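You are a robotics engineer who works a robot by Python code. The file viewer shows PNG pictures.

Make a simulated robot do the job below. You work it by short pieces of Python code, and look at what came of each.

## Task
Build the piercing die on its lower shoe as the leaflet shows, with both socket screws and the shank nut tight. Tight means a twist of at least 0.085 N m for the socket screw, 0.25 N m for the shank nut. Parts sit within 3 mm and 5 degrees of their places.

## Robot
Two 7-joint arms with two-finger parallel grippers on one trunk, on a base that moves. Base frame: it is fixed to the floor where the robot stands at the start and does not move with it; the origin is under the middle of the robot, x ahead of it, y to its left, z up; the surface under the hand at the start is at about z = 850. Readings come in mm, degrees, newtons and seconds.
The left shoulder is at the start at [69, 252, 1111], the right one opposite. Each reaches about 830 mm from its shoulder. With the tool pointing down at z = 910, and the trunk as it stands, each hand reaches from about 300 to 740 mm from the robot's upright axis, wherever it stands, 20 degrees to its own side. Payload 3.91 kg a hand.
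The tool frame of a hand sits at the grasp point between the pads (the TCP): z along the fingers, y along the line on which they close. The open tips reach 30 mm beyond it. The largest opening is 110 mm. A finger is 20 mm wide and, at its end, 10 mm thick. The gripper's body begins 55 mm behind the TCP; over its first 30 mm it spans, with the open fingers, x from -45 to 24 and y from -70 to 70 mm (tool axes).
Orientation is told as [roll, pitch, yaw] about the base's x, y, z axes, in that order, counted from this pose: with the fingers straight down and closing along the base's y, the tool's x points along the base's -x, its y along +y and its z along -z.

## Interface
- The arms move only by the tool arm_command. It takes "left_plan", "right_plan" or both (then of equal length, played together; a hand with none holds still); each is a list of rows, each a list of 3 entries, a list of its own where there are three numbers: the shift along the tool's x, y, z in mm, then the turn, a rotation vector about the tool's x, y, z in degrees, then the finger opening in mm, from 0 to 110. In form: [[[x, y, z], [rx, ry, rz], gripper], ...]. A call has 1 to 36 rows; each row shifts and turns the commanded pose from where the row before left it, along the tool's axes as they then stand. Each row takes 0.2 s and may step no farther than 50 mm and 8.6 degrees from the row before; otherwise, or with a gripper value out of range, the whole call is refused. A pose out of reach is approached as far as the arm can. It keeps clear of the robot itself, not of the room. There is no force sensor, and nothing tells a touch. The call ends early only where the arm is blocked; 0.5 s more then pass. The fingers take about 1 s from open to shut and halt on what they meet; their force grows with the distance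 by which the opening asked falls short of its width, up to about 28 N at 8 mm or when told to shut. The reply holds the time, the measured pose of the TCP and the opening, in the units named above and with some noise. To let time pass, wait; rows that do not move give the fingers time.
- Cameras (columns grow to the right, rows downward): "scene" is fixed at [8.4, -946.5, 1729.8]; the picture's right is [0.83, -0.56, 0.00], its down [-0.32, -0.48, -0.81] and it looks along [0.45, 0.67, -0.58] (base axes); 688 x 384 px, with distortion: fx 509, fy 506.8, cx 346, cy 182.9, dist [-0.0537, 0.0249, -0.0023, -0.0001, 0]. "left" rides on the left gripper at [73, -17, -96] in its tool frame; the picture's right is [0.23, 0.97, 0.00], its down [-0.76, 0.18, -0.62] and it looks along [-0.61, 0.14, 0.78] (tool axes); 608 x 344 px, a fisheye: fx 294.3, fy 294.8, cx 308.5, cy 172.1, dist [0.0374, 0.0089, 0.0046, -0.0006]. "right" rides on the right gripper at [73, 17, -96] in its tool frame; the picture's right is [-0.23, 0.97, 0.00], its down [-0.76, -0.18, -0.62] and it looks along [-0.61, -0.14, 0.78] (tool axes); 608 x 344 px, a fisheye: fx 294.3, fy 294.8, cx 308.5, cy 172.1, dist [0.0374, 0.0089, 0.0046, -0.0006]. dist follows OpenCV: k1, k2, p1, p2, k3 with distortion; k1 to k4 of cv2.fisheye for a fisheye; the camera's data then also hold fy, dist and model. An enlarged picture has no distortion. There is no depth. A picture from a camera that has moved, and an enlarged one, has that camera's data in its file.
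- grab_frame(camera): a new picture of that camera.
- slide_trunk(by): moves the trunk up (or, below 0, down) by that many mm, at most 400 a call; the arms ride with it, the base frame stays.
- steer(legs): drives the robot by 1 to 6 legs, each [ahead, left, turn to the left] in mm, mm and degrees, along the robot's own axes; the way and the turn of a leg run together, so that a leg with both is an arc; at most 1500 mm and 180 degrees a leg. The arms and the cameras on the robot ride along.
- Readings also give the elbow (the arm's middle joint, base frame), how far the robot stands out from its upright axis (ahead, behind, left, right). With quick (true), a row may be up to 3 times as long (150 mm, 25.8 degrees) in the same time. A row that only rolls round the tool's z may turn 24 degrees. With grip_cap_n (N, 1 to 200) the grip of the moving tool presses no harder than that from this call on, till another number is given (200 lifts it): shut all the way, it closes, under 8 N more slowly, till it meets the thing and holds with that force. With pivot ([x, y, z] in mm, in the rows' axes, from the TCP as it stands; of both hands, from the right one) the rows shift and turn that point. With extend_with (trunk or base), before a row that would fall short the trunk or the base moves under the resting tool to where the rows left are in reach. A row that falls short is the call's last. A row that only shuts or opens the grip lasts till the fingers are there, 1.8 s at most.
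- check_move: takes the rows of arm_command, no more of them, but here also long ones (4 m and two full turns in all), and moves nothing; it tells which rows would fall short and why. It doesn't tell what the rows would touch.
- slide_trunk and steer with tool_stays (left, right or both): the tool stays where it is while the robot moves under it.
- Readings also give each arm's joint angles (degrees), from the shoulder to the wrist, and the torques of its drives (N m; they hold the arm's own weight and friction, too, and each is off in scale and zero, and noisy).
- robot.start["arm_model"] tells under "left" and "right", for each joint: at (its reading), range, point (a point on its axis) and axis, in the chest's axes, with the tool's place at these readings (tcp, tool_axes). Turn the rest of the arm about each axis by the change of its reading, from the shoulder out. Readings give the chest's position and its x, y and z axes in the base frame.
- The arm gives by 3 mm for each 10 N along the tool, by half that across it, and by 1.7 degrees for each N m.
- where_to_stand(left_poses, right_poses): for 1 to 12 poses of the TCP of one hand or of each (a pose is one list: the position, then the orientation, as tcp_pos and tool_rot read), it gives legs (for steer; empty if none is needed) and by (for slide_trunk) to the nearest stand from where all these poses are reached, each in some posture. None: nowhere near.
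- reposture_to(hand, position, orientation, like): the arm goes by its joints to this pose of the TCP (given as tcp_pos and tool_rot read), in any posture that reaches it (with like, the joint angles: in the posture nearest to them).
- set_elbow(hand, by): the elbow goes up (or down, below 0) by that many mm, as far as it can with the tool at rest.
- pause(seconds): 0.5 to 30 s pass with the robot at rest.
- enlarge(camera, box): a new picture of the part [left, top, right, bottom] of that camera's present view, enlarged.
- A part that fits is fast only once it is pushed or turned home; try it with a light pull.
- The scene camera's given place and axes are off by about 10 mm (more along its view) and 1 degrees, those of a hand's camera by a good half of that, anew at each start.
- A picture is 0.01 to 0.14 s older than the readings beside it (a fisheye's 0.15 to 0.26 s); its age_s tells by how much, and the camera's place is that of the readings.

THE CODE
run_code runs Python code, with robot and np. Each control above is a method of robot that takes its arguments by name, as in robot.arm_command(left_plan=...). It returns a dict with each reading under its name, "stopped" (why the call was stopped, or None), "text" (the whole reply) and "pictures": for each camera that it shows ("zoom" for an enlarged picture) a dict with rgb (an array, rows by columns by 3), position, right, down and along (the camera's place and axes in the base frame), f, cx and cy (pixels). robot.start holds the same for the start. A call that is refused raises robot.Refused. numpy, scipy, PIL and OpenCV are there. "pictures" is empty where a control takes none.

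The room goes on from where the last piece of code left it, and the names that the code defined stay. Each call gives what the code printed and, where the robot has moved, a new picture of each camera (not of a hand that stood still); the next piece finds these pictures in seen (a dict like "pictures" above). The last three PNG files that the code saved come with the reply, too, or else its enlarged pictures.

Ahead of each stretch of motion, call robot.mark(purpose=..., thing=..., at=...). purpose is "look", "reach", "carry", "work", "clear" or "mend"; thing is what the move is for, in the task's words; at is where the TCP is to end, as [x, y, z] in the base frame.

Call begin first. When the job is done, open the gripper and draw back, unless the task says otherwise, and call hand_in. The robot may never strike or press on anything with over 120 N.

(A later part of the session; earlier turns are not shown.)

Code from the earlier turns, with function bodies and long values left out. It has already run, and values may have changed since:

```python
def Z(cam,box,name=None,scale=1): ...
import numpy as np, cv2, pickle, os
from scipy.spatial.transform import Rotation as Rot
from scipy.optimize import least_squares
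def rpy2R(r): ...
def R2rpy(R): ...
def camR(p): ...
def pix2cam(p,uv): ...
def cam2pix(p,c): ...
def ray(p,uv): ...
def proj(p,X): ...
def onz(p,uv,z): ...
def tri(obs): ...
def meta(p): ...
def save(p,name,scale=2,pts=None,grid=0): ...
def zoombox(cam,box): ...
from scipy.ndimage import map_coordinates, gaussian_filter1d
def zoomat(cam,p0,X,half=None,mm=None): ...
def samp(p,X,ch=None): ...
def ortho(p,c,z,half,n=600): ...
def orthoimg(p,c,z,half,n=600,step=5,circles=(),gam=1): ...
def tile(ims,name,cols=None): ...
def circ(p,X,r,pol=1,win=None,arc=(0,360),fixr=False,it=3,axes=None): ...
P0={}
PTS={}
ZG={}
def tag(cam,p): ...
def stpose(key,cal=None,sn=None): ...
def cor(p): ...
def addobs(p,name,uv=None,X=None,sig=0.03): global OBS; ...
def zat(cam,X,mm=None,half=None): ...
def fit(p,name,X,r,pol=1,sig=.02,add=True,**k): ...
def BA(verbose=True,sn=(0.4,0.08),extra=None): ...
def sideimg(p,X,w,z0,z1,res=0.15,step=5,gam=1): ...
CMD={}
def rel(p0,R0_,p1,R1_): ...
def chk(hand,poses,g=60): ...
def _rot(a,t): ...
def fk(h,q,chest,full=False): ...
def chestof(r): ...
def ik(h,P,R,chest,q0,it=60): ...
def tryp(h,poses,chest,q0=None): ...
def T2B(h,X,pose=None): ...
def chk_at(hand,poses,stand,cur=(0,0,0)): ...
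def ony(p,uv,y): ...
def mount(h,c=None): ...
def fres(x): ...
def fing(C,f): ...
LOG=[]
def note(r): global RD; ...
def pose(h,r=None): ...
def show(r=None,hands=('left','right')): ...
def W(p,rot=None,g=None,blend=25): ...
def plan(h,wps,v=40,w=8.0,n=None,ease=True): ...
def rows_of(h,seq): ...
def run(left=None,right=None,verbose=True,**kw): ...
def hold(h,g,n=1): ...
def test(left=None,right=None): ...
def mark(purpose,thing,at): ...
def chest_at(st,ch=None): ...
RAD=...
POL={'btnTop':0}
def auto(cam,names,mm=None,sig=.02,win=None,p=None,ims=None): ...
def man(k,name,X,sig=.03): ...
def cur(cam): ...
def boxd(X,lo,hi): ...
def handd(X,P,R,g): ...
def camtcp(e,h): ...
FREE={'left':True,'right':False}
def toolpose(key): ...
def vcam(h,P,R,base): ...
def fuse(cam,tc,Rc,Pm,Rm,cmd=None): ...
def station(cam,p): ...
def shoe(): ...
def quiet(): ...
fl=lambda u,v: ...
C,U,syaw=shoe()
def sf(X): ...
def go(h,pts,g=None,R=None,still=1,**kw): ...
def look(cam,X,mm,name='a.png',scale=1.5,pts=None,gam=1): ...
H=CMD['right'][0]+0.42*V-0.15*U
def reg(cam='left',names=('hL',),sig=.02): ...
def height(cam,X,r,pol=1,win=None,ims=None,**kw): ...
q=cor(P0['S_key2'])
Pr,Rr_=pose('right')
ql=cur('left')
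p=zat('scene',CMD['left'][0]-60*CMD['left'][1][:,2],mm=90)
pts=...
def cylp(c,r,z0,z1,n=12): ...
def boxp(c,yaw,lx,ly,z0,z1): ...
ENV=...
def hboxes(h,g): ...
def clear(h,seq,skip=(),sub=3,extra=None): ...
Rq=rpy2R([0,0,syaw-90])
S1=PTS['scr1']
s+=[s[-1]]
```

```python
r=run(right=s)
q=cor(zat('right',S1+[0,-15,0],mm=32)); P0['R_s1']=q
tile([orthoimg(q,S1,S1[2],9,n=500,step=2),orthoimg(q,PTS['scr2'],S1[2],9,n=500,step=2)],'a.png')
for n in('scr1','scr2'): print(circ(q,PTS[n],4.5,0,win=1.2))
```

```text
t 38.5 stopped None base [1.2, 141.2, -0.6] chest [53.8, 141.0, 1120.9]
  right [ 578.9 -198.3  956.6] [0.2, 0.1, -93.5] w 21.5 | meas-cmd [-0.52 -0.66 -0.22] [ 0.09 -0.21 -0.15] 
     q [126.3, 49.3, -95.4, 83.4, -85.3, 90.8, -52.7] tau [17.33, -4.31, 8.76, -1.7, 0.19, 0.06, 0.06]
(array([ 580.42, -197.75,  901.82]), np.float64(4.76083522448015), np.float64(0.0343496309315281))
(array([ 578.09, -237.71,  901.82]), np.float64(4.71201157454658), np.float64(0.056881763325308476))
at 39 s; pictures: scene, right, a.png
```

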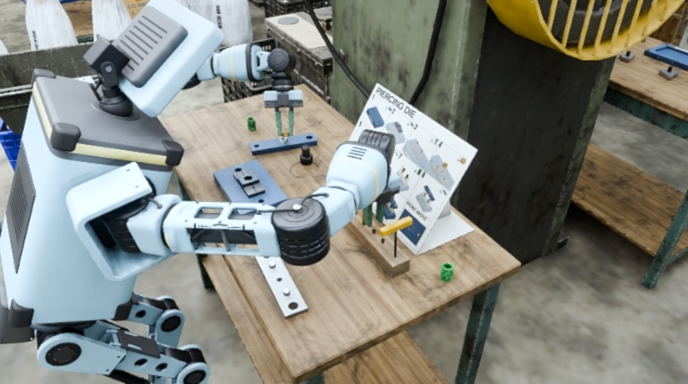

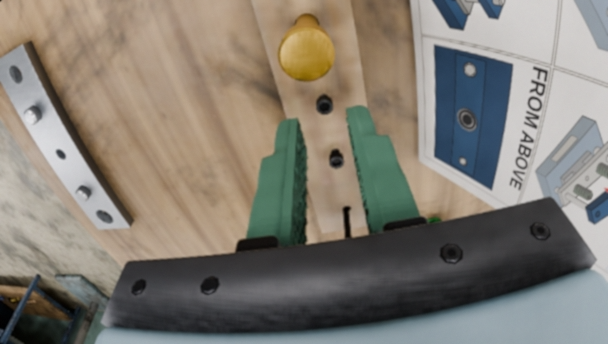

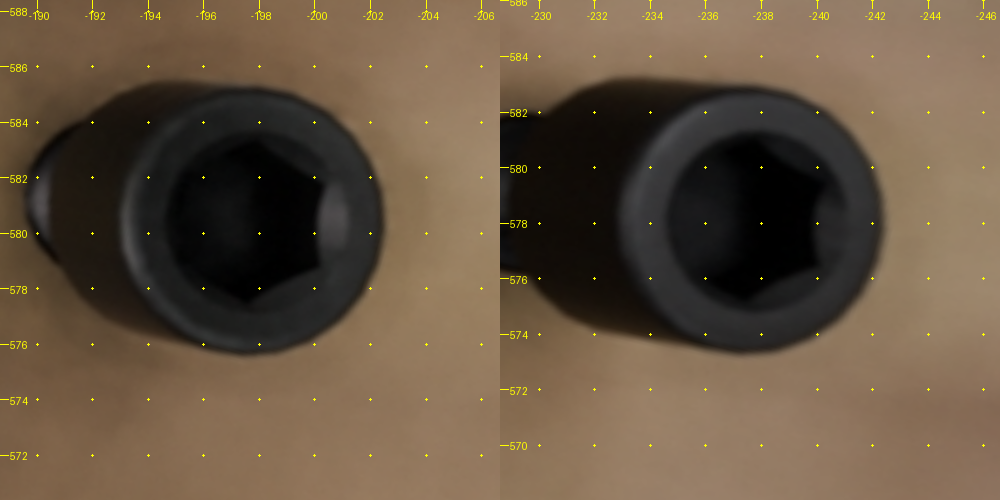

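```python
addobs(q,'scr1',X=[580.45,-197.75,901.82],sig=.03); addobs(q,'scr2',X=[578.1,-237.7,901.82],sig=.03)
RAD['punch']=9.2;POL['punch']=0
for n in('stB','stC','stS'): auto('right',[n],sig=.04)
BA(verbose=['scr1','scr2','hL','hR','stB','stS'],sn=(0.5,0.06)); C,U,syaw=shoe(); V=np.array([U[1],-U[0],0])
P,R=toolpose(q['key']); off=P-CMD['right'][0]; print('true-cmd',off,R2rpy(R))
G1=PTS['scr1']+[0,0,23.2]-off
s=plan('right',[W(G1+[0,0,12]),W(G1)],v=14); print(clear('right',s,skip=['scr1']))
r=run(right=s+[s[-1]])
q=look('right',PTS['scr1'],16,pts=[PTS['scr1']])
```

```text
right stB off [ 0.14 -0.4   0.  ] d=22.81 e=0.08 
  right stC off [ 0.09 -0.19  0.  ] d=13.07 e=0.08 
  right stS off [0.13 0.3  0.  ] d=17.94 e=0.07 
cost 29.4 n 117
left [-0.16 -4.58 -1.18 -0.51 -0.41 -0.47] +- [0.22 0.44 0.56 0.07 0.07 0.06]
right [-8.75  0.63  2.1   0.13  0.2  -0.31] +- [0.22 0.44 0.55 0.07 0.07 0.05]
scene [ -4.32   1.04 -15.01  -0.35  -0.37  -0.06] +- [2.03 2.06 1.88 0.09 0.08 0.09]
hL [416.63 260.64 884.92] +- [0.31 0.28 0.59]
hR [406.4   84.84 884.93] +- [0.27 0.27 0.59]
scr1 [ 580.02 -197.77  901.49] +- [0.36 0.34 0.73]
scr2 [ 577.68 -237.7   901.49] +- [0.38 0.41 0.73]
stB [ 310.49 -267.62  861.28] +- [0.41 0.42 0.72]
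stS [332.97 -93.22 861.28] +- [0.44 0.4  0.72]
true-cmd [-0.4  -0.2  -0.26] [  0.12   0.04 -93.46]
{'rack': 5.9, 'pS': 11.9, 'punch': 26.0, 'scr2': 27.2, 'pB': 38.9, 'key': 39.2}
t 39.8 stopped None base [1.2, 141.3, -0.6] chest [53.8, 141.1, 1120.9]
  right [ 581.9 -198.4  924.7] [0.2, 0.1, -93.5] w 21.5 | meas-cmd [ 1.48 -0.83 -0.25] [ 0.09 -0.21 -0.15] 
     q [123.1, 49.3, -96.0, 83.5, -87.0, 87.5, -52.7] tau [17.61, -2.87, 8.24, -1.59, 0.09, -0.05, 0.05]
at 40 s; pictures: scene, right, a.png
```

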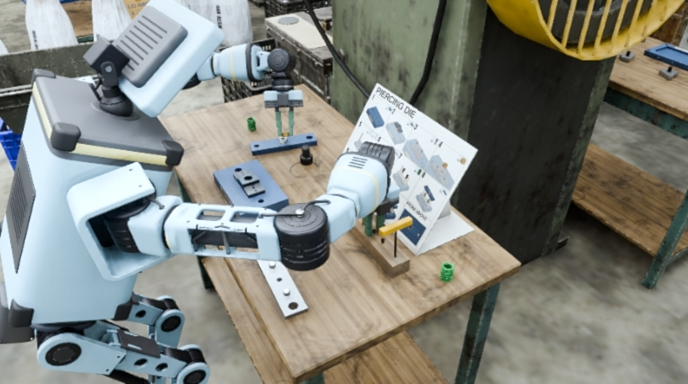

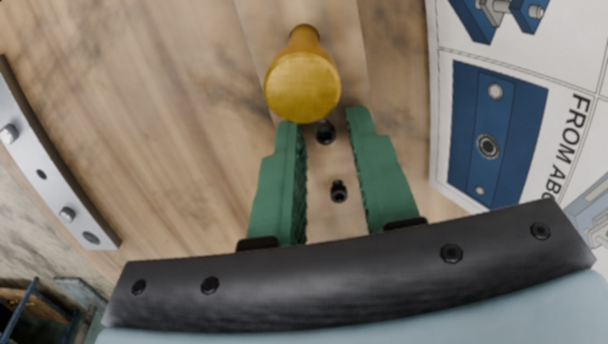

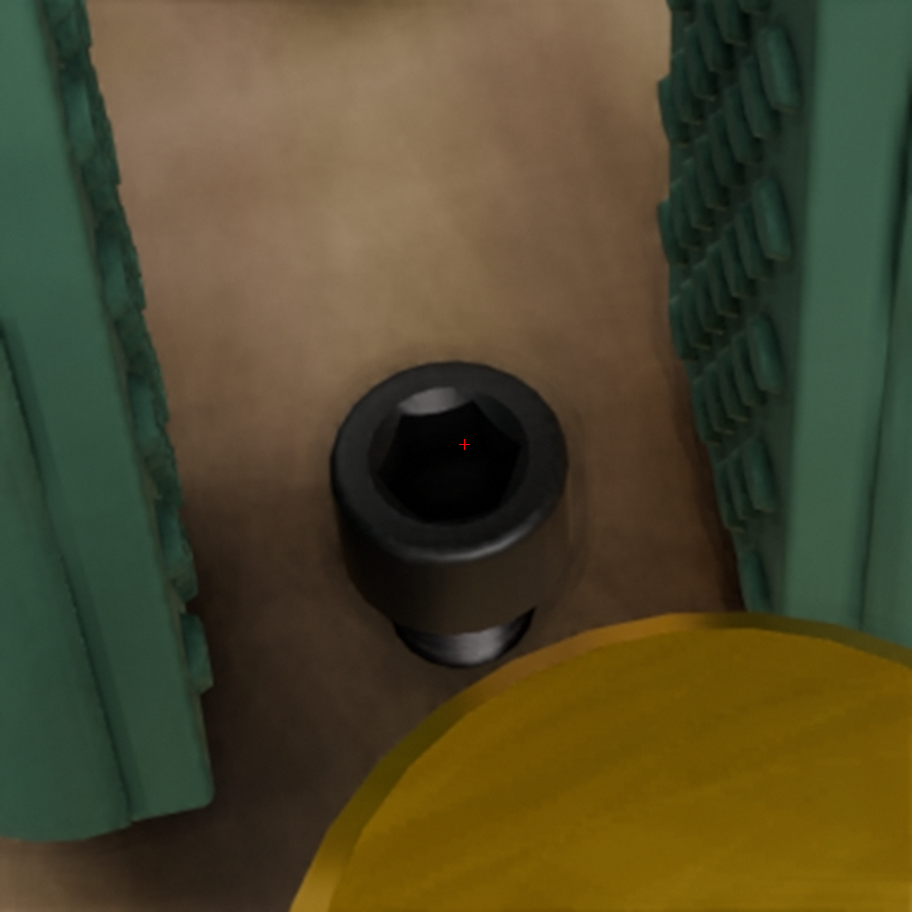

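```python
r=run(right=hold('right',0))
HR=C-36*U+[0,0,12]; HL=C+36*U+[0,0,12]
mark('carry','socket screw',HR+[0,0,36])
Hs=HR+[0,0,60]-off
s=[(G1+[0,0,6],Rq,0),(G1+[0,0,18],Rq,0)]
keep=list(CMD['right']); CMD['right']=list(s[-1])
s+=plan('right',[W(G1+[0,0,85],blend=30),W([490,-160,1015],blend=50),W(Hs+[0,0,30],blend=30),W(Hs)],v=44); CMD['right']=keep
s+=[s[-1]]
print(len(s),clear('right',[(a,b,9) for a,b,c in s],skip=['scr1']),test(right=s))
if 7<r['right_grip_width']<11:
    r=run(right=s); ENV.pop('scr1')
    ql=look('left',HR+[0,0,18],28,'a.png'); qr=look('right',HR+[0,0,25],28,'b.png')
```

```text
t 40.4 stopped None base [1.2, 141.2, -0.6] chest [53.8, 141.1, 1120.9]
  right [ 582.  -198.5  924.7] [0.2, 0.1, -93.5] w 8.8 | meas-cmd [ 1.58 -0.93 -0.25] [ 0.09 -0.21 -0.15] 
     q [123.1, 49.3, -95.9, 83.5, -87.0, 87.5, -52.8] tau [17.23, -3.37, 8.79, -1.3, 0.13, 0.11, 0.03]
16 {'rack': 7.9, 'pS': 13.9, 'block': 18.8, 'punch': 24.4, 'scr2': 25.4, 'key': 39.2, 'pB': 39.6} every row is in reach
t 43.8 stopped None base [1.2, 141.2, -0.6] chest [53.7, 141.0, 1121.4]
  right [408.9 137.6 955.5] [0.2, 0.1, -93.5] w 8.7 | meas-cmd [-0.93  0.6  -1.68] [ 0.09 -0.21 -0.15] 
     q [129.2, 15.2, -94.7, 108.7, -81.2, 85.0, 6.0] tau [16.31, -1.57, 8.51, -2.1, 0.09, -0.06, -0.04]
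at 44 s; pictures: scene, right, a.png, b.png
```

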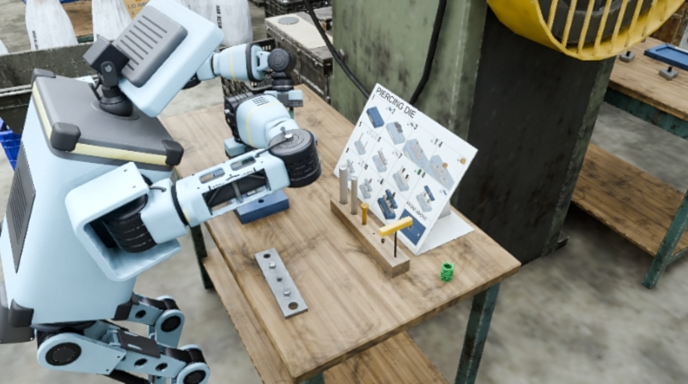

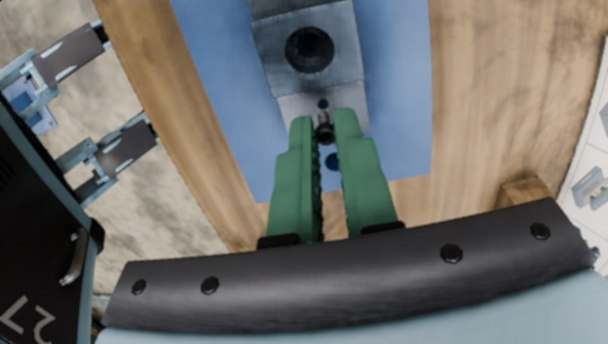

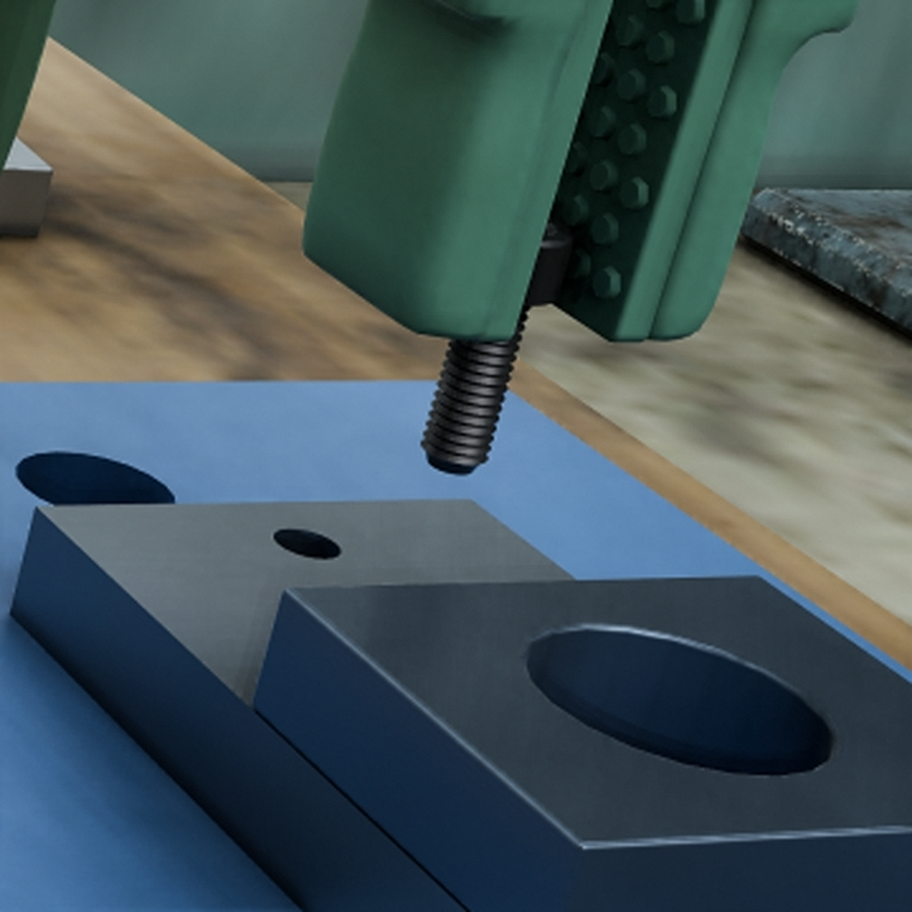

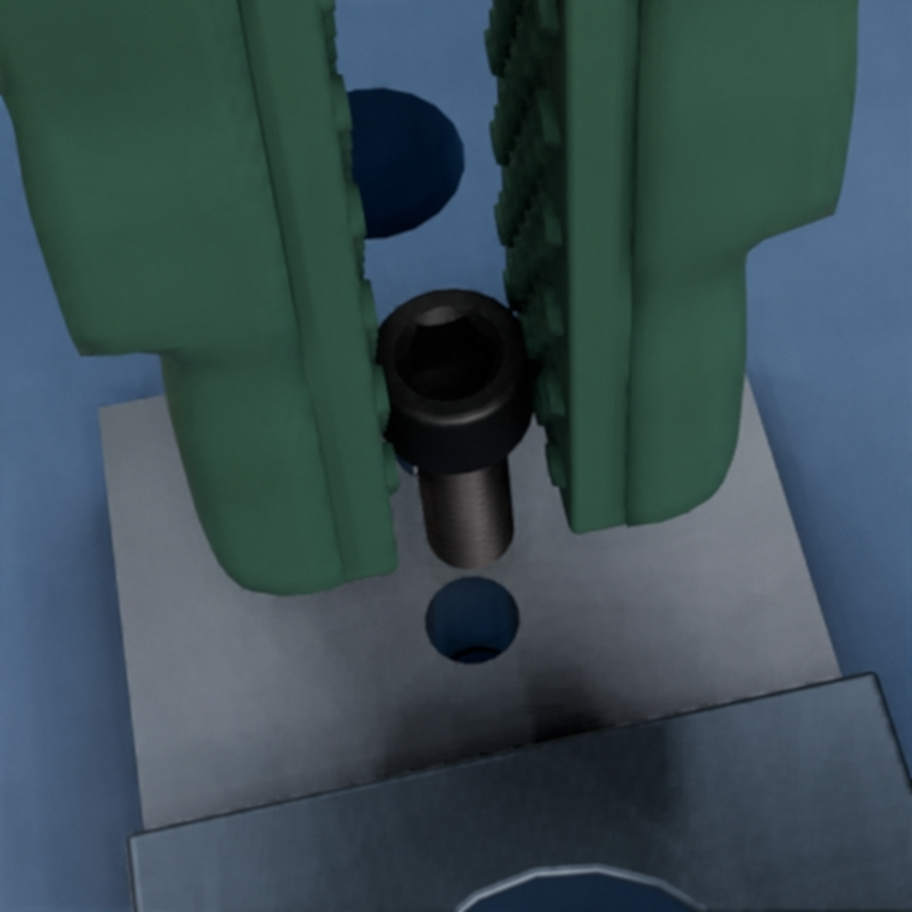

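```python
def edges(p,X0,ax,ts,r,win=1.5,pol=0):
    """silhouette of a cylinder: list of (t, n, centre offset, width)"""
    out=[]; ax=np.array(ax,float)/np.linalg.norm(ax)
    for t in ts:
        X=np.array(X0)+ax*t; n=np.cross(ax,X-p['position']); n/=np.linalg.norm(n); e=[]
        for sg in(-1,1):
            u=np.linspace(r-win,r+win,61); dt=(ts[1]-ts[0])*np.linspace(-.5,.5,7)
            I=samp(p,X+sg*u[None,:,None]*n+dt[:,None,None]*ax).mean(0)
            if not np.isfinite(I).all(): e.append(np.nan); continue
            G=gaussian_filter1d(I,1.5,axis=0,order=1,mode='nearest'); g=np.linalg.norm(G,axis=1) if pol==0 else pol*G.sum(1)
            j=g[1:-1].argmax()+1; e.append(u[j]+np.clip(.5*(g[j-1]-g[j+1])/(g[j-1]-2*g[j]+g[j+1]-1e-9),-1,1)*(u[1]-u[0]))
        if np.isfinite(e).all(): out.append((t,n,(e[1]-e[0])/2,e[0]+e[1]))
    return out
def axisfit(views,X0,r,ax=(0,0,1),tilt_sd=2.,win=1.5,verbose=True,it=2):
    """views: (picture, ts). gives the point at t=0 and the direction"""
    X0=np.array(X0,float); ax=np.array(ax,float)
    for k in range(it):
        E=[]
        for p,ts in views:
            e=edges(p,X0,ax,np.array(ts,float),r,win); w=np.median([a[3] for a in e]); e=[a for a in e if abs(a[3]-w)<.35]; E+=e
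            if verbose and k==it-1: print('  ',p['cam'],'n',len(e),'of',len(ts),'width %.2f'%w,'off',np.round([a[2] for a in e],2))
        f=lambda x:np.r_[[(a[1][:2]@(x[:2]+x[2:]*a[0])-a[2])/.08 for a in E],np.degrees(x[2:]+ax[:2])/tilt_sd,x[:2]/5]
        s=least_squares(f,np.zeros(4),loss='soft_l1'); X0=X0+np.r_[s.x[:2],0]; ax=ax+np.r_[s.x[2:],0]; win=max(win*.6,.7)
    return X0,ax/np.linalg.norm(ax)
for n,X,r_ in [('kR',HR,3.3),('kL',HL,3.3),('kC',C+[0,0,23.8],12.3),('k1',C+51*U+[0,0,12],3.15),('k4',C-51*U+[0,0,12],3.15)]: PTS[n]=X.copy(); RAD[n]=r_
ZG['k']=['kR','kL','k1','k4']
pR=auto('right',['kR']);auto('right',['kC'],sig=.03)
pL=auto('left',['hL']);auto('left',['hR']);auto('left',['kC']);auto('left',['kL']);auto('left',['k1']);auto('left',['k4'])
for n in('b1','b4','bC'): pass
BA(verbose=['kR','kL','kC','k1','k4','hL','hR'],sn=(0.5,0.06)); C,U,syaw=shoe(); V=np.array([U[1],-U[0],0])
for n in('kR','kL','kC','k1','k4'): print(n,sf(PTS[n]))
ql,qr=cor(ql),cor(qr)
X,ax=axisfit([(ql,np.arange(1,10,1.)),(qr,np.arange(1,8,1.))],PTS['kR']+[0,0,14],3.)
print('axis',X-PTS['kR'],np.degrees(ax[:2]))
tile([sideimg(ql,X,8,903,938,res=.06,step=2,gam=.7),sideimg(qr,X,8,890,945,res=.09,step=2,gam=.7)],'a.png')
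```

```text
right kR off [0.61 0.61 0.  ] d=6.83 e=0.01 
  right kC off [0.61 0.19 0.  ] d=24.27 e=0.09 
  left hL off [-0.32 -0.4   0.  ] d=22.16 e=0.03 
  left hR off [-0.61 -0.73  0.  ] d=17.18 e=0.10 
  left kC off [-0.29 -0.8   0.  ] d=24.21 e=0.09 
  left kL off [-0.28 -0.7   0.  ] d=6.91 e=0.03 
  left k1 off [-0.25 -0.66  0.  ] d=6.45 e=0.03 
  left k4 off [-0.43 -0.98  0.  ] d=6.43 e=0.05 
cost 29.7 n 125
left [-0.19 -4.5  -1.28 -0.49 -0.4  -0.47] +- [0.21 0.42 0.54 0.06 0.06 0.06]
right [-8.75  0.67  2.03  0.13  0.2  -0.31] +- [0.22 0.43 0.54 0.07 0.07 0.05]
scene [ -4.28   0.96 -15.06  -0.35  -0.37  -0.06] +- [2.03 2.05 1.86 0.09 0.08 0.09]
hL [416.6  260.63 884.99] +- [0.31 0.27 0.57]
hR [406.36  84.84 885.01] +- [0.26 0.26 0.57]
k1 [524.98 297.67 968.66] +- [0.31 0.27 0.42]
k4 [522.18 249.97 968.66] +- [0.3  0.34 0.42]
kC [412.2  172.96 909.1 ] +- [0.46 0.48 0.63]
kL [524.57 290.66 968.66] +- [0.31 0.28 0.42]
kR [415.69 171.04 968.66] +- [0.44 0.45 0.42]
kR [ 4.29 -1.44 83.67]
kL [106.04 124.3   83.67]
kC [ 0.7   0.27 24.1 ]
k1 [106.04 131.32  83.67]
k4 [106.02  83.54  83.67]
numpy/_core/fromnumeric.py:3860: RuntimeWarning: Mean of empty slice.
  return _methods._mean(a, axis=axis, dtype=dtype,
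numpy/_core/_methods.py:144: RuntimeWarning: invalid value encountered in scalar divide
  ret = ret.dtype.type(ret / rcount)
   left n 0 of 9 width nan off []
   right n 7 of 7 width 6.10 off [ 0.2   0.02 -0.01 -0.01  0.19  0.06 -0.01]
axis [-0.87  0.14 14.  ] [-0.17  0.03]
at 44 s; pictures: a.png
```

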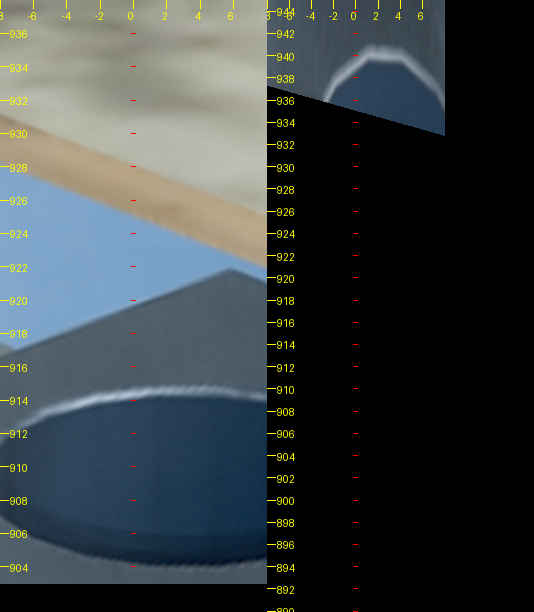

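```python
def EX(P,Cc):
    hL,hR=P('hL'),P('hR'); c=(hL+hR)/2; u=(hL-hR)/np.linalg.norm(hL-hR); r=[]
    for n,a,z in [('kR',-36,12),('kL',36,12),('kC',0,23.9),('k1',51,12),('k4',-51,12),('sL',36,0),('sR',-36,0)]:
        r+=list((P(n)-(c+a*u+[0,0,z]))/0.12)
    return r
C,U,syaw=shoe()
for n,a,z in [('kR',-36,12),('kL',36,12),('kC',0,23.9),('k1',51,12),('k4',-51,12)]: PTS[n]=C+a*U+[0,0,z]
def ba(v=False):
    global C,U,V,syaw
    BA(verbose=v,sn=(0.5,0.06),extra=EX); C,U,syaw=shoe(); V=np.array([U[1],-U[0],0])
ba(['hL','hR'])
for n in('kR','kL','kC','k1','k4'): print(n,sf(PTS[n]))
ql,qr=cor(ql),cor(qr)
X,ax=axisfit([(ql,np.arange(1,10,1.)),(qr,np.arange(1,8,1.))],PTS['kR']+[0,0,14],3.)
print('axis',X-PTS['kR'],np.degrees(ax[:2]),'tool-cmd',toolpose(qr['key'])[0]-CMD['right'][0])
tile([sideimg(ql,X,8,903,938,res=.06,step=2,gam=.7),sideimg(qr,X,8,890,945,res=.09,step=2,gam=.7)],'a.png')
```

```text
cost 34.6 n 125
left [-0.23 -4.43 -1.37 -0.51 -0.38 -0.44] +- [0.21 0.41 0.51 0.06 0.06 0.06]
right [-8.77  0.73  1.91  0.11  0.2  -0.3 ] +- [0.21 0.43 0.52 0.07 0.07 0.05]
scene [ -4.58   1.05 -15.22  -0.34  -0.35  -0.06] +- [2.02 2.05 1.85 0.09 0.08 0.09]
hL [416.79 260.68 885.02] +- [0.27 0.26 0.56]
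hR [406.5   84.82 885.03] +- [0.23 0.25 0.56]
kR [  0.02 -35.9   11.99]
kL [ 0.04 35.95 12.  ]
kC [ 0.05 -0.1  23.85]
k1 [ 0.04 50.94 12.  ]
k4 [  0.04 -51.06  12.01]
   left n 6 of 9 width 5.71 off [ 0.02  0.   -0.01 -0.01 -0.03 -0.01]
   right n 7 of 7 width 5.88 off [-0.02 -0.03 -0.02 -0.02 -0.02 -0.01 -0.  ]
axis [-0.33  0.74 14.  ] [0.68 0.48] tool-cmd [-0.37  0.31 -0.09]
at 44 s; pictures: a.png
```

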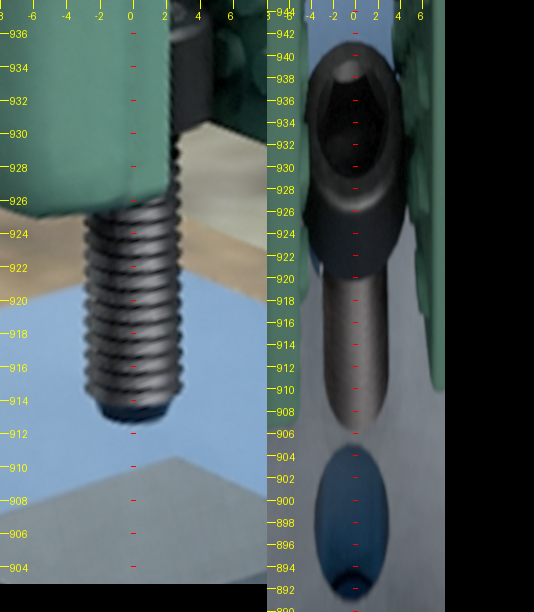

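```python
A0=CMD['right'][0]+[0.3,-0.7,0]; Ra=rpy2R([0,0,syaw-90+13])
s=[(A0+[0,0,-7],rpy2R([0,0,syaw-90+7]),0),(A0+[0,0,-13],Ra,0),(A0+[0,0,-16.5],Ra,0),(A0+[0,0,-19],Ra,0),(A0+[0,0,-22],Ra,0),(A0+[0,0,-22],Ra,0)]
print(clear('right',[(a,b,9) for a,b,c in s]+[(A0+[0,0,-29],Ra,9),(A0+[0,0,-29],rpy2R([0,0,syaw-90-13]),9)]))
r=run(right=s)
ql=look('left',HR+[0,0,12],22,'a.png'); qr=look('right',HR+[0,0,10],22,'b.png')
```

```text
{'block': 1.2, 'shoe': 13.2}
t 45.1 stopped None base [1.2, 141.2, -0.6] chest [53.1, 142.2, 1122.6]
  right [410.  135.9 934.1] [0.1, -0.1, -80.3] w 8.7 | meas-cmd [-0.13 -0.4  -1.08] [-0.08 -0.12  0.05] 
     q [127.0, 15.3, -96.5, 109.1, -84.0, 83.4, -6.9] tau [16.31, -2.53, 8.34, -1.41, 0.07, -0.02, 0.03]
at 45 s; pictures: scene, right, a.png, b.png
```

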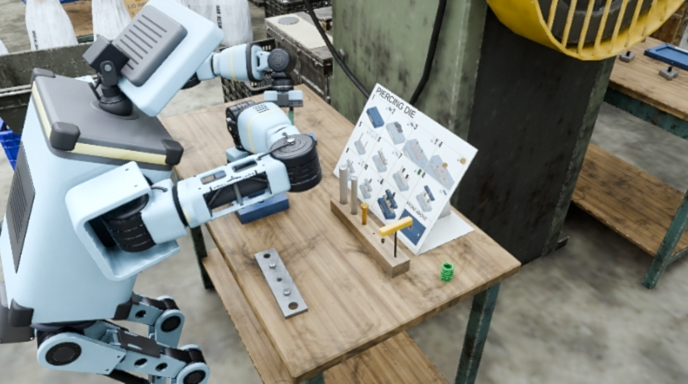

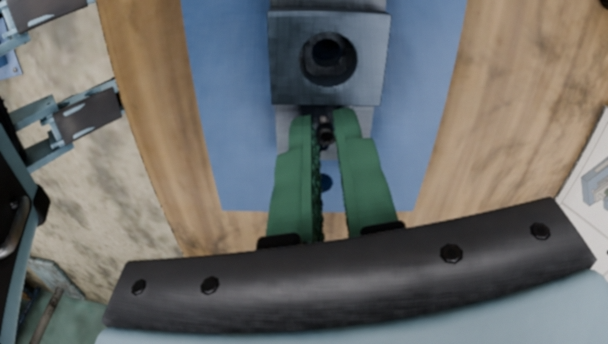

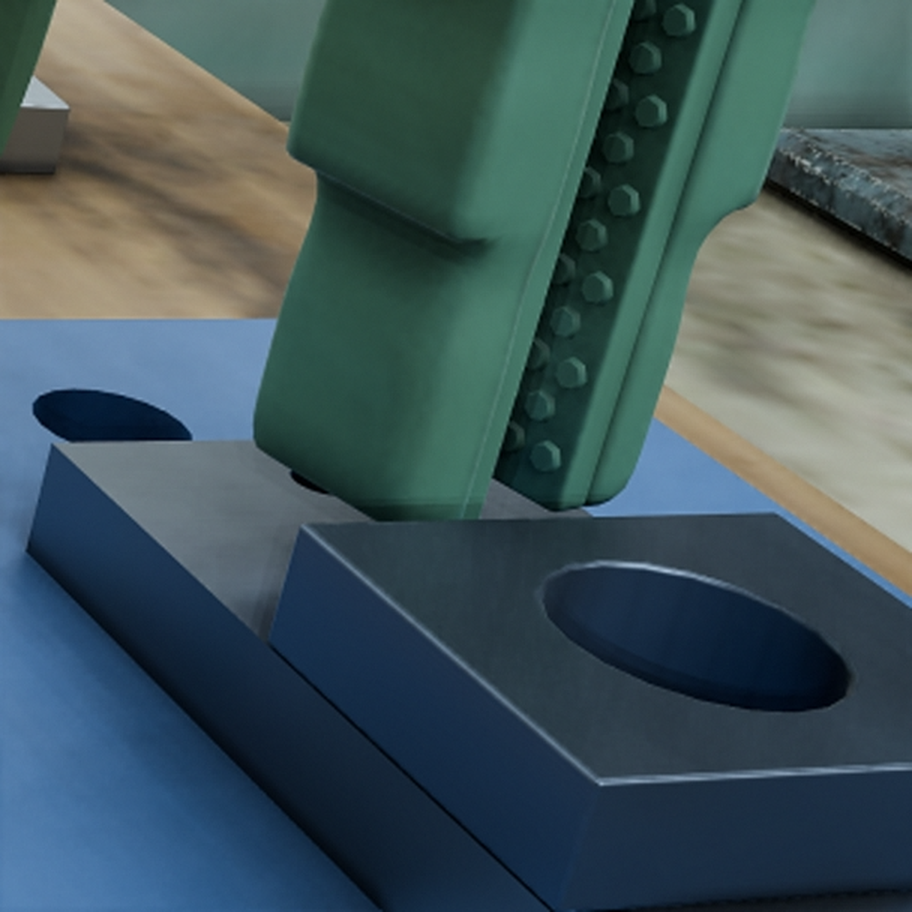

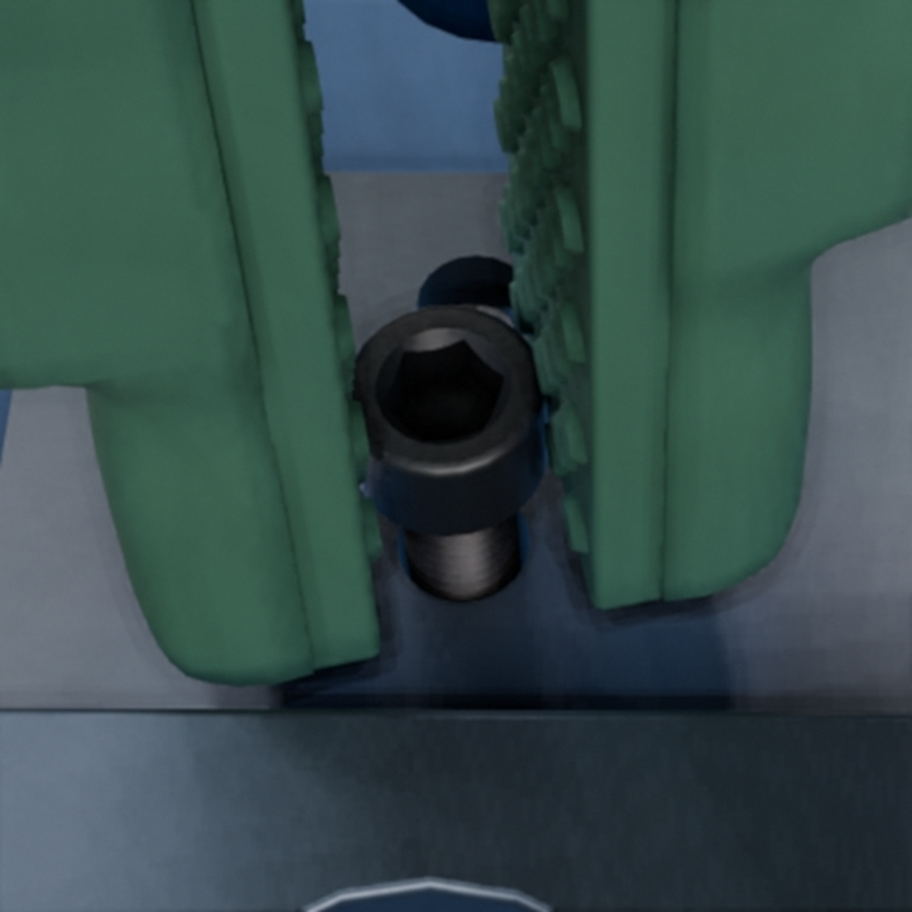

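```python
mark('work','socket screw',A0+[0,0,-29])
FREE['right']=False
s=[(A0+[0,0,-25.5],Ra,0),(A0+[0,0,-28],Ra,0),(A0+[0,0,-29.3],Ra,0)]+[(A0+[0,0,-29.5],rpy2R([0,0,syaw-90+13-a]),0) for a in(6,13,20,26,26)]
r=run(right=s)
k=reg('right',['kC']); print('true-cmd',toolpose(k)[0]-CMD['right'][0])
qr=look('right',HR+[0,0,8],18,'b.png')
```

```text
t 46.9 stopped None base [1.2, 141.3, -0.6] chest [51.8, 141.1, 1122.8]
  right [410.2 135.5 931. ] [-0.1, 0.0, -106.1] w 8.7 | meas-cmd [ 0.07 -0.8   3.32] [0.03 0.1  0.25] 
     q [126.8, 15.2, -96.9, 109.0, -84.2, 83.0, 19.0] tau [13.98, -2.18, 5.74, -2.38, -0.28, -0.01, 0.03]
  right kC off [ 1.8  -0.26  0.  ] d=24.53 e=0.09 
  reg right [-1.72  0.33  0.28  0.    0.01  0.01]
true-cmd [-1.54  0.55  3.08]
at 47 s; pictures: scene, right, b.png
```

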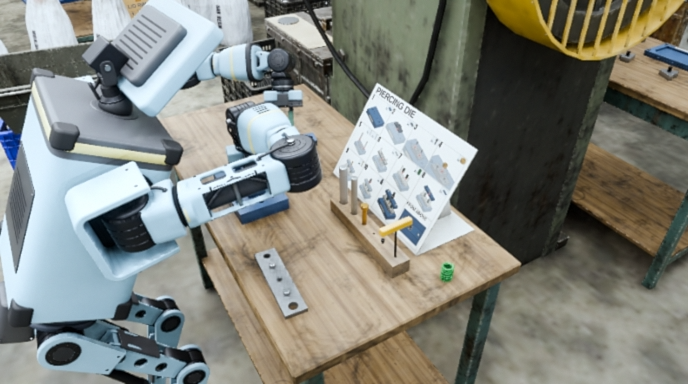

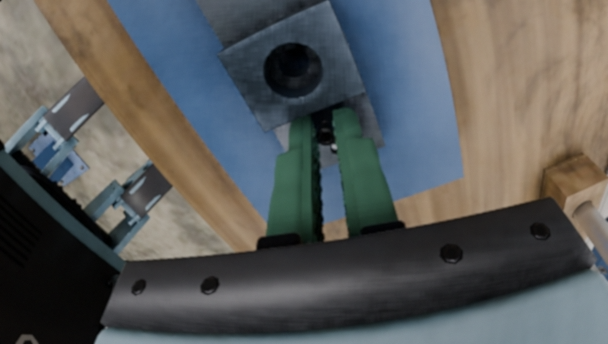

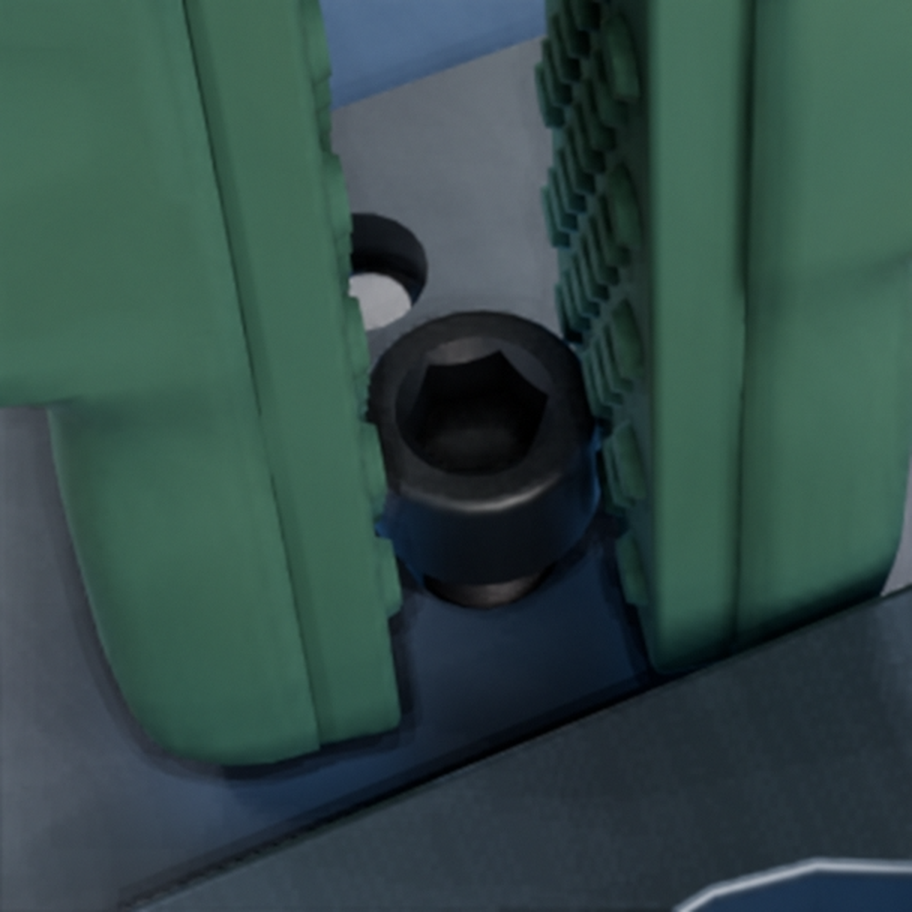

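```python
def headfit(cam,X,ims=None,r=4.75,arc=(0,360)):
    q=cor(zat(cam,X,mm=10)); Y,rr,e=circ(q,X,3.3,0,win=.9); 
    if ims is not None: ims.append(orthoimg(q,Y,Y[2],7,n=420,step=2,circles=[(Y[0],Y[1],rr),(X[0],X[1],.15)],gam=.55))
    return q,Y,rr,e
ims=[]
q,Y,rr,e=headfit('right',PTS['kR']+[0,0,10.5],ims); print(Y-PTS['kR'],rr,e)
ims.append(sideimg(q,PTS['kR'],8,885,918,res=.07,step=2,gam=.55))
kl=reg('left'); ql=cor(zat('left',PTS['kR']+[0,0,10],mm=14)); ims.append(sideimg(ql,PTS['kR'],14,895,920,res=.06,step=2,gam=.6))
tile(ims,'a.png')
```

```text
[-0.11  0.91 10.5 ] 3.5793136185607346 0.15720705033848947
  left hL off [-0.08  0.03  0.  ] d=22.17 e=0.03 
  reg left [ 0.04 -0.05 -0.02 -0.   -0.    0.  ]
at 47 s; pictures: a.png
```

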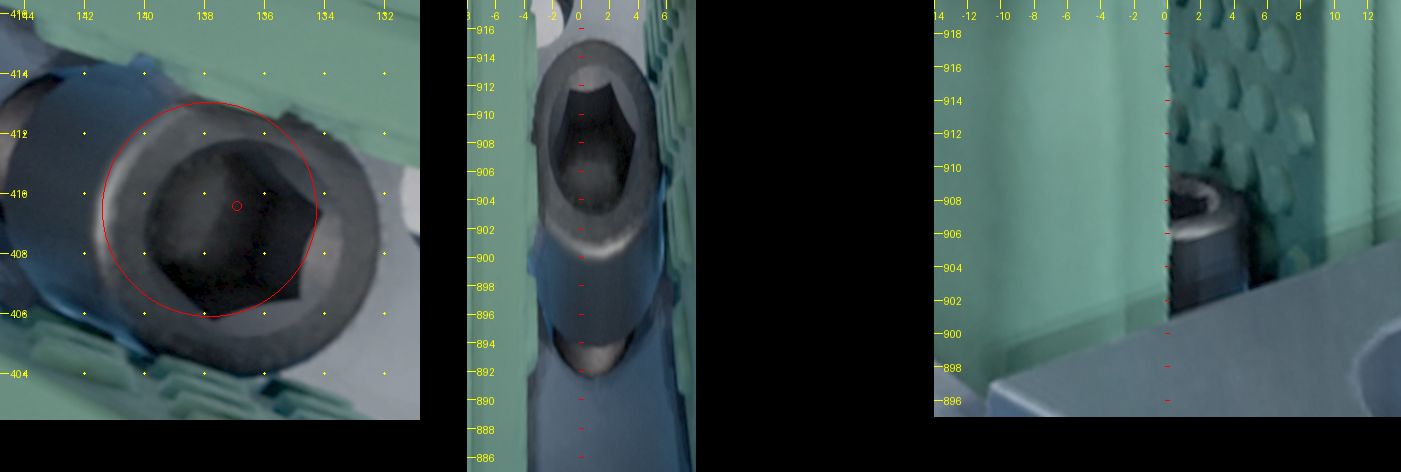

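```python
RAD['kC']=12.2
mark('clear','socket screw',A0+[0,0,10])
go('right',[A0+[0,0,-27.3]],still=0,verbose=False); run(right=hold('right',15),verbose=False)
FREE['right']=True
ENV['scrR']=cylp(PTS['kR'],4.8,897,908)
G2=PTS['scr2']+[0.8,0.5,23.2]+5*U
mark('reach','socket screw',G2)
s=plan('right',[W(A0+[0,0,25],blend=25),W([490,-170,1025],Rq,22,blend=50),W(G2+[0,6,125],blend=30),W(G2+[0,0,40]),W(G2+[0,0,10])],v=44)+[(G2+[0,0,3],Rq,22),(G2,Rq,22),(G2,Rq,22)]
print(len(s),clear('right',s),test(right=s))
```

```text
18 {'scrR': 2.1, 'block': 2.3, 'key': 4.4, 'scr2': 4.9, 'rack': 5.9, 'shoe': 21.2, 'pS': 22.8} every row is in reach
at 48 s; pictures: scene, right
```

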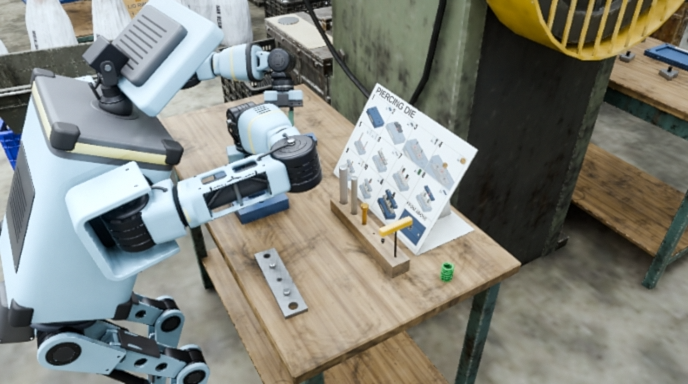

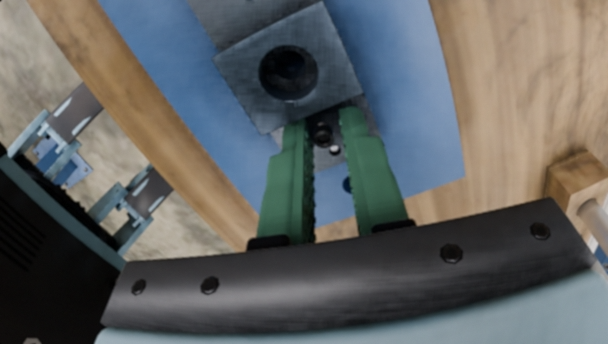

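```python
r=run(right=s)
q=look('right',PTS['scr2'],16,'a.png',pts=[PTS['scr2']],gam=.7)
P,R=toolpose(q['key']); Y,rr,e=circ(q,PTS['scr2'],4.72,0,win=1.2); print(Y-PTS['scr2'],rr,e,'in tool',R.T@(Y-P))
reg('left'); ql=look('left',HR+[0,0,10],16,'b.png',pts=[PTS['kR']+[0,0,10.8]],gam=.7)
qs=look('scene',[572,-275,975],50,'c.png')
```

```text
t 51.9 stopped None base [1.2, 141.2, -0.6] chest [54.3, 141.7, 1119.1]
  right [ 579.1 -233.   923.3] [-0.1, 0.1, -93.2] w 21.7 | meas-cmd [ 0.29 -0.72 -1.56] [0.11 0.09 0.15] 
     q [124.3, 52.2, -97.3, 81.6, -86.1, 87.3, -57.9] tau [17.0, -3.67, 8.45, -1.25, 0.08, -0.04, 0.02]
[0.3  0.58 0.  ] 3.9010952835434023 0.14318148298873812 in tool [-4.79 -0.91 22.56]
  left hL off [0.58 0.43 0.  ] d=22.08 e=0.03 
  reg left [-0.11 -0.18  0.29 -0.    0.01  0.01]
at 52 s; pictures: scene, right, a.png, b.png, c.png
```

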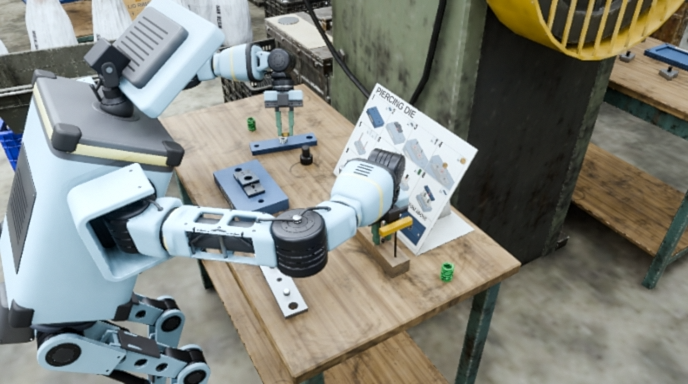

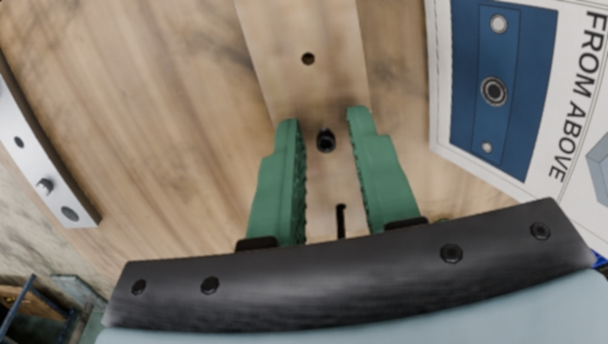

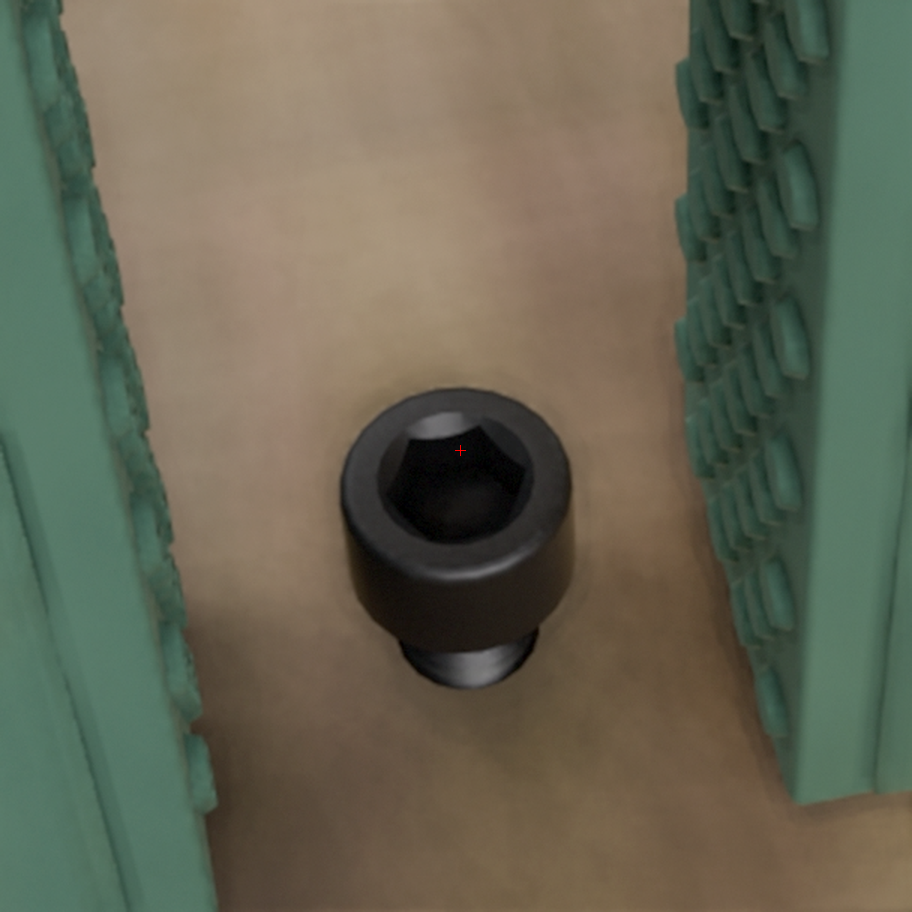

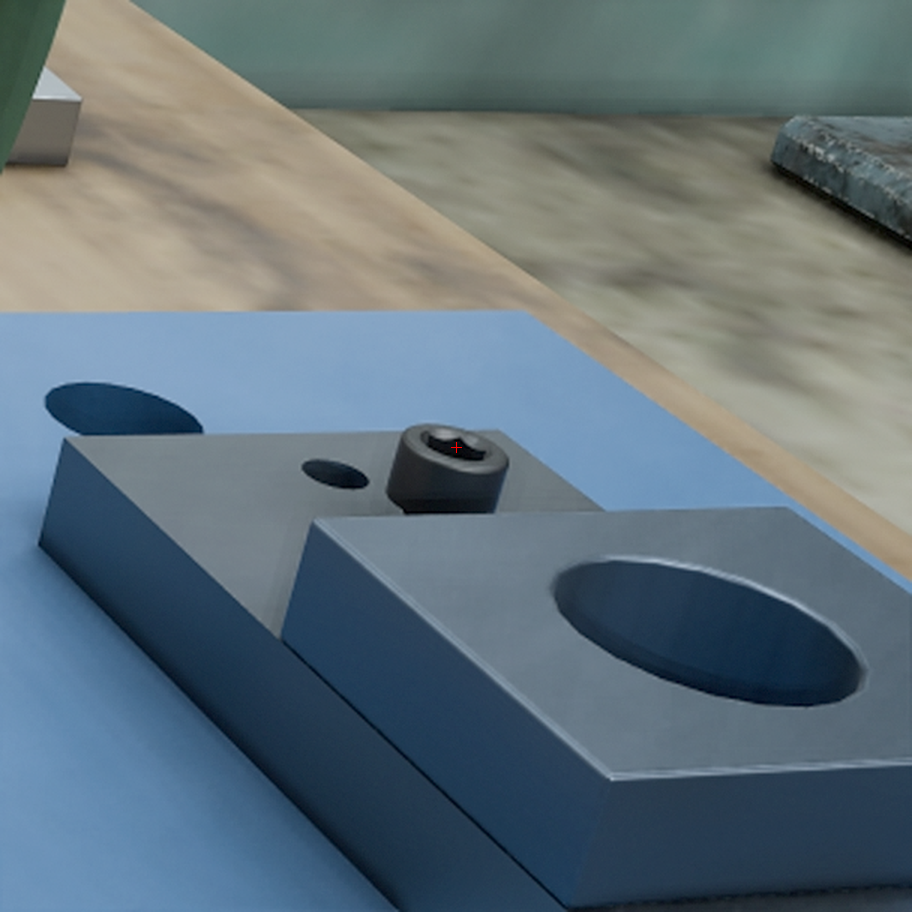

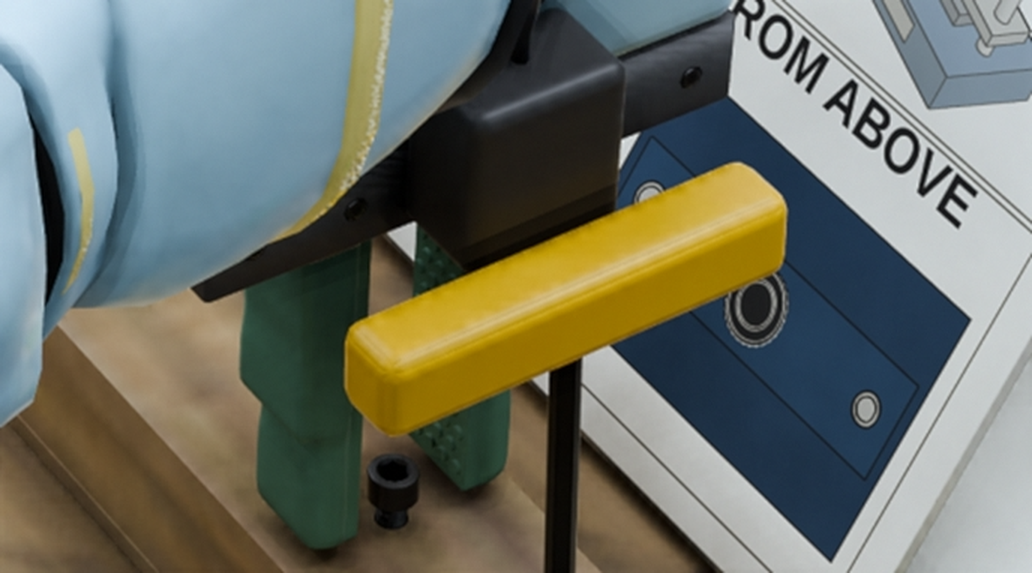

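```python
r=run(right=hold('right',0),verbose=False); print(r['right_grip_width'])
mark('carry','socket screw',PTS['kL']+4*U+[0,0,34])
Hs=PTS['kL']+4.0*U+[0.4,-0.3,52]
s=[(G2+[0,0,6],Rq,0),(G2+[0,0,18],Rq,0)]
keep=list(CMD['right']); CMD['right']=list(s[-1])
s+=plan('right',[W(G2+[0,4,90],blend=30),W([490,-180,1015],blend=50),W(Hs+[0,0,35],blend=30),W(Hs)],v=44); CMD['right']=keep
s+=[s[-1]]
print(len(s),clear('right',[(a,b,9) for a,b,c in s],skip=['scr2']),test(right=s))
if 7<r['right_grip_width']<11:
    r=run(right=s); ENV.pop('scr2')
    auto('right',['kL']);auto('right',['k1']);auto('left',['hL']);auto('left',['kL']);auto('left',['k1']);auto('left',['hR']); ba()
    ql=look('left',PTS['kL']+[0,0,14],22,'a.png'); qr=look('right',PTS['kL']+[0,0,16],20,'b.png')
    X,ax=axisfit([(ql,np.arange(1,11,1.)),(qr,np.arange(0,7,1.))],PTS['kL']+[0,0,8],3.)
    print('axis',X-PTS['kL'],np.degrees(ax[:2]),'tool-cmd',toolpose(qr['key'])[0]-CMD['right'][0])
    tile([sideimg(ql,X,8,893,930,res=.06,step=2,gam=.7),sideimg(qr,X,8,885,940,res=.09,step=2,gam=.7)],'c.png')
```

```text
9.0
18 {'key': 4.4, 'rack': 7.9, 'block': 13.3, 'pS': 23.9, 'shoe': 34.0} every row is in reach
t 56.3 stopped None base [1.2, 141.2, -0.6] chest [53.1, 142.0, 1119.1]
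  right [414.9 213.1 947.4] [0.1, 0.0, -93.3] w 9.0 | meas-cmd [ 0.49  0.77 -1.63] [-0.01 -0.1   0.05] 
     q [128.6, 2.1, -94.6, 96.0, -81.1, 84.8, 6.2] tau [16.48, -0.98, 8.2, -2.03, 0.01, -0.06, -0.01]
  right kL off [1.2  0.61 0.  ] d=6.75 e=0.02 
  right k1 off [1.21 0.29 0.  ] d=6.27 e=0.03 
  left hL off [-0.08 -0.13  0.  ] d=22.14 e=0.03 
  left kL off [-0.01 -0.29  0.  ] d=6.92 e=0.04 
  left k1 off [-0.   -0.27  0.  ] d=6.42 e=0.03 
  left hR off [-0.19 -0.33  0.  ] d=17.04 e=0.12 
cost 44.3 n 134
left [-0.3  -4.32 -1.32 -0.52 -0.36 -0.41] +- [0.21 0.39 0.48 0.05 0.06 0.06]
right [-8.82  0.85  1.9   0.09  0.21 -0.27] +- [0.21 0.41 0.5  0.07 0.07 0.05]
scene [ -4.98   1.36 -14.97  -0.32  -0.33  -0.06] +- [2.01 2.04 1.83 0.09 0.08 0.09]
   left n 8 of 10 width 5.96 off [ 0.51 -0.53 -0.   -0.01 -0.01 -0.01 -0.01 -0.  ]
   right n 7 of 7 width 5.84 off [-0.01 -0.01 -0.    0.02  0.07  0.08  0.11]
axis [-1.08  0.16  8.  ] [1.48 0.86] tool-cmd [-0.45  0.26  0.13]
at 56 s; pictures: scene, right, a.png, b.png, c.png
```

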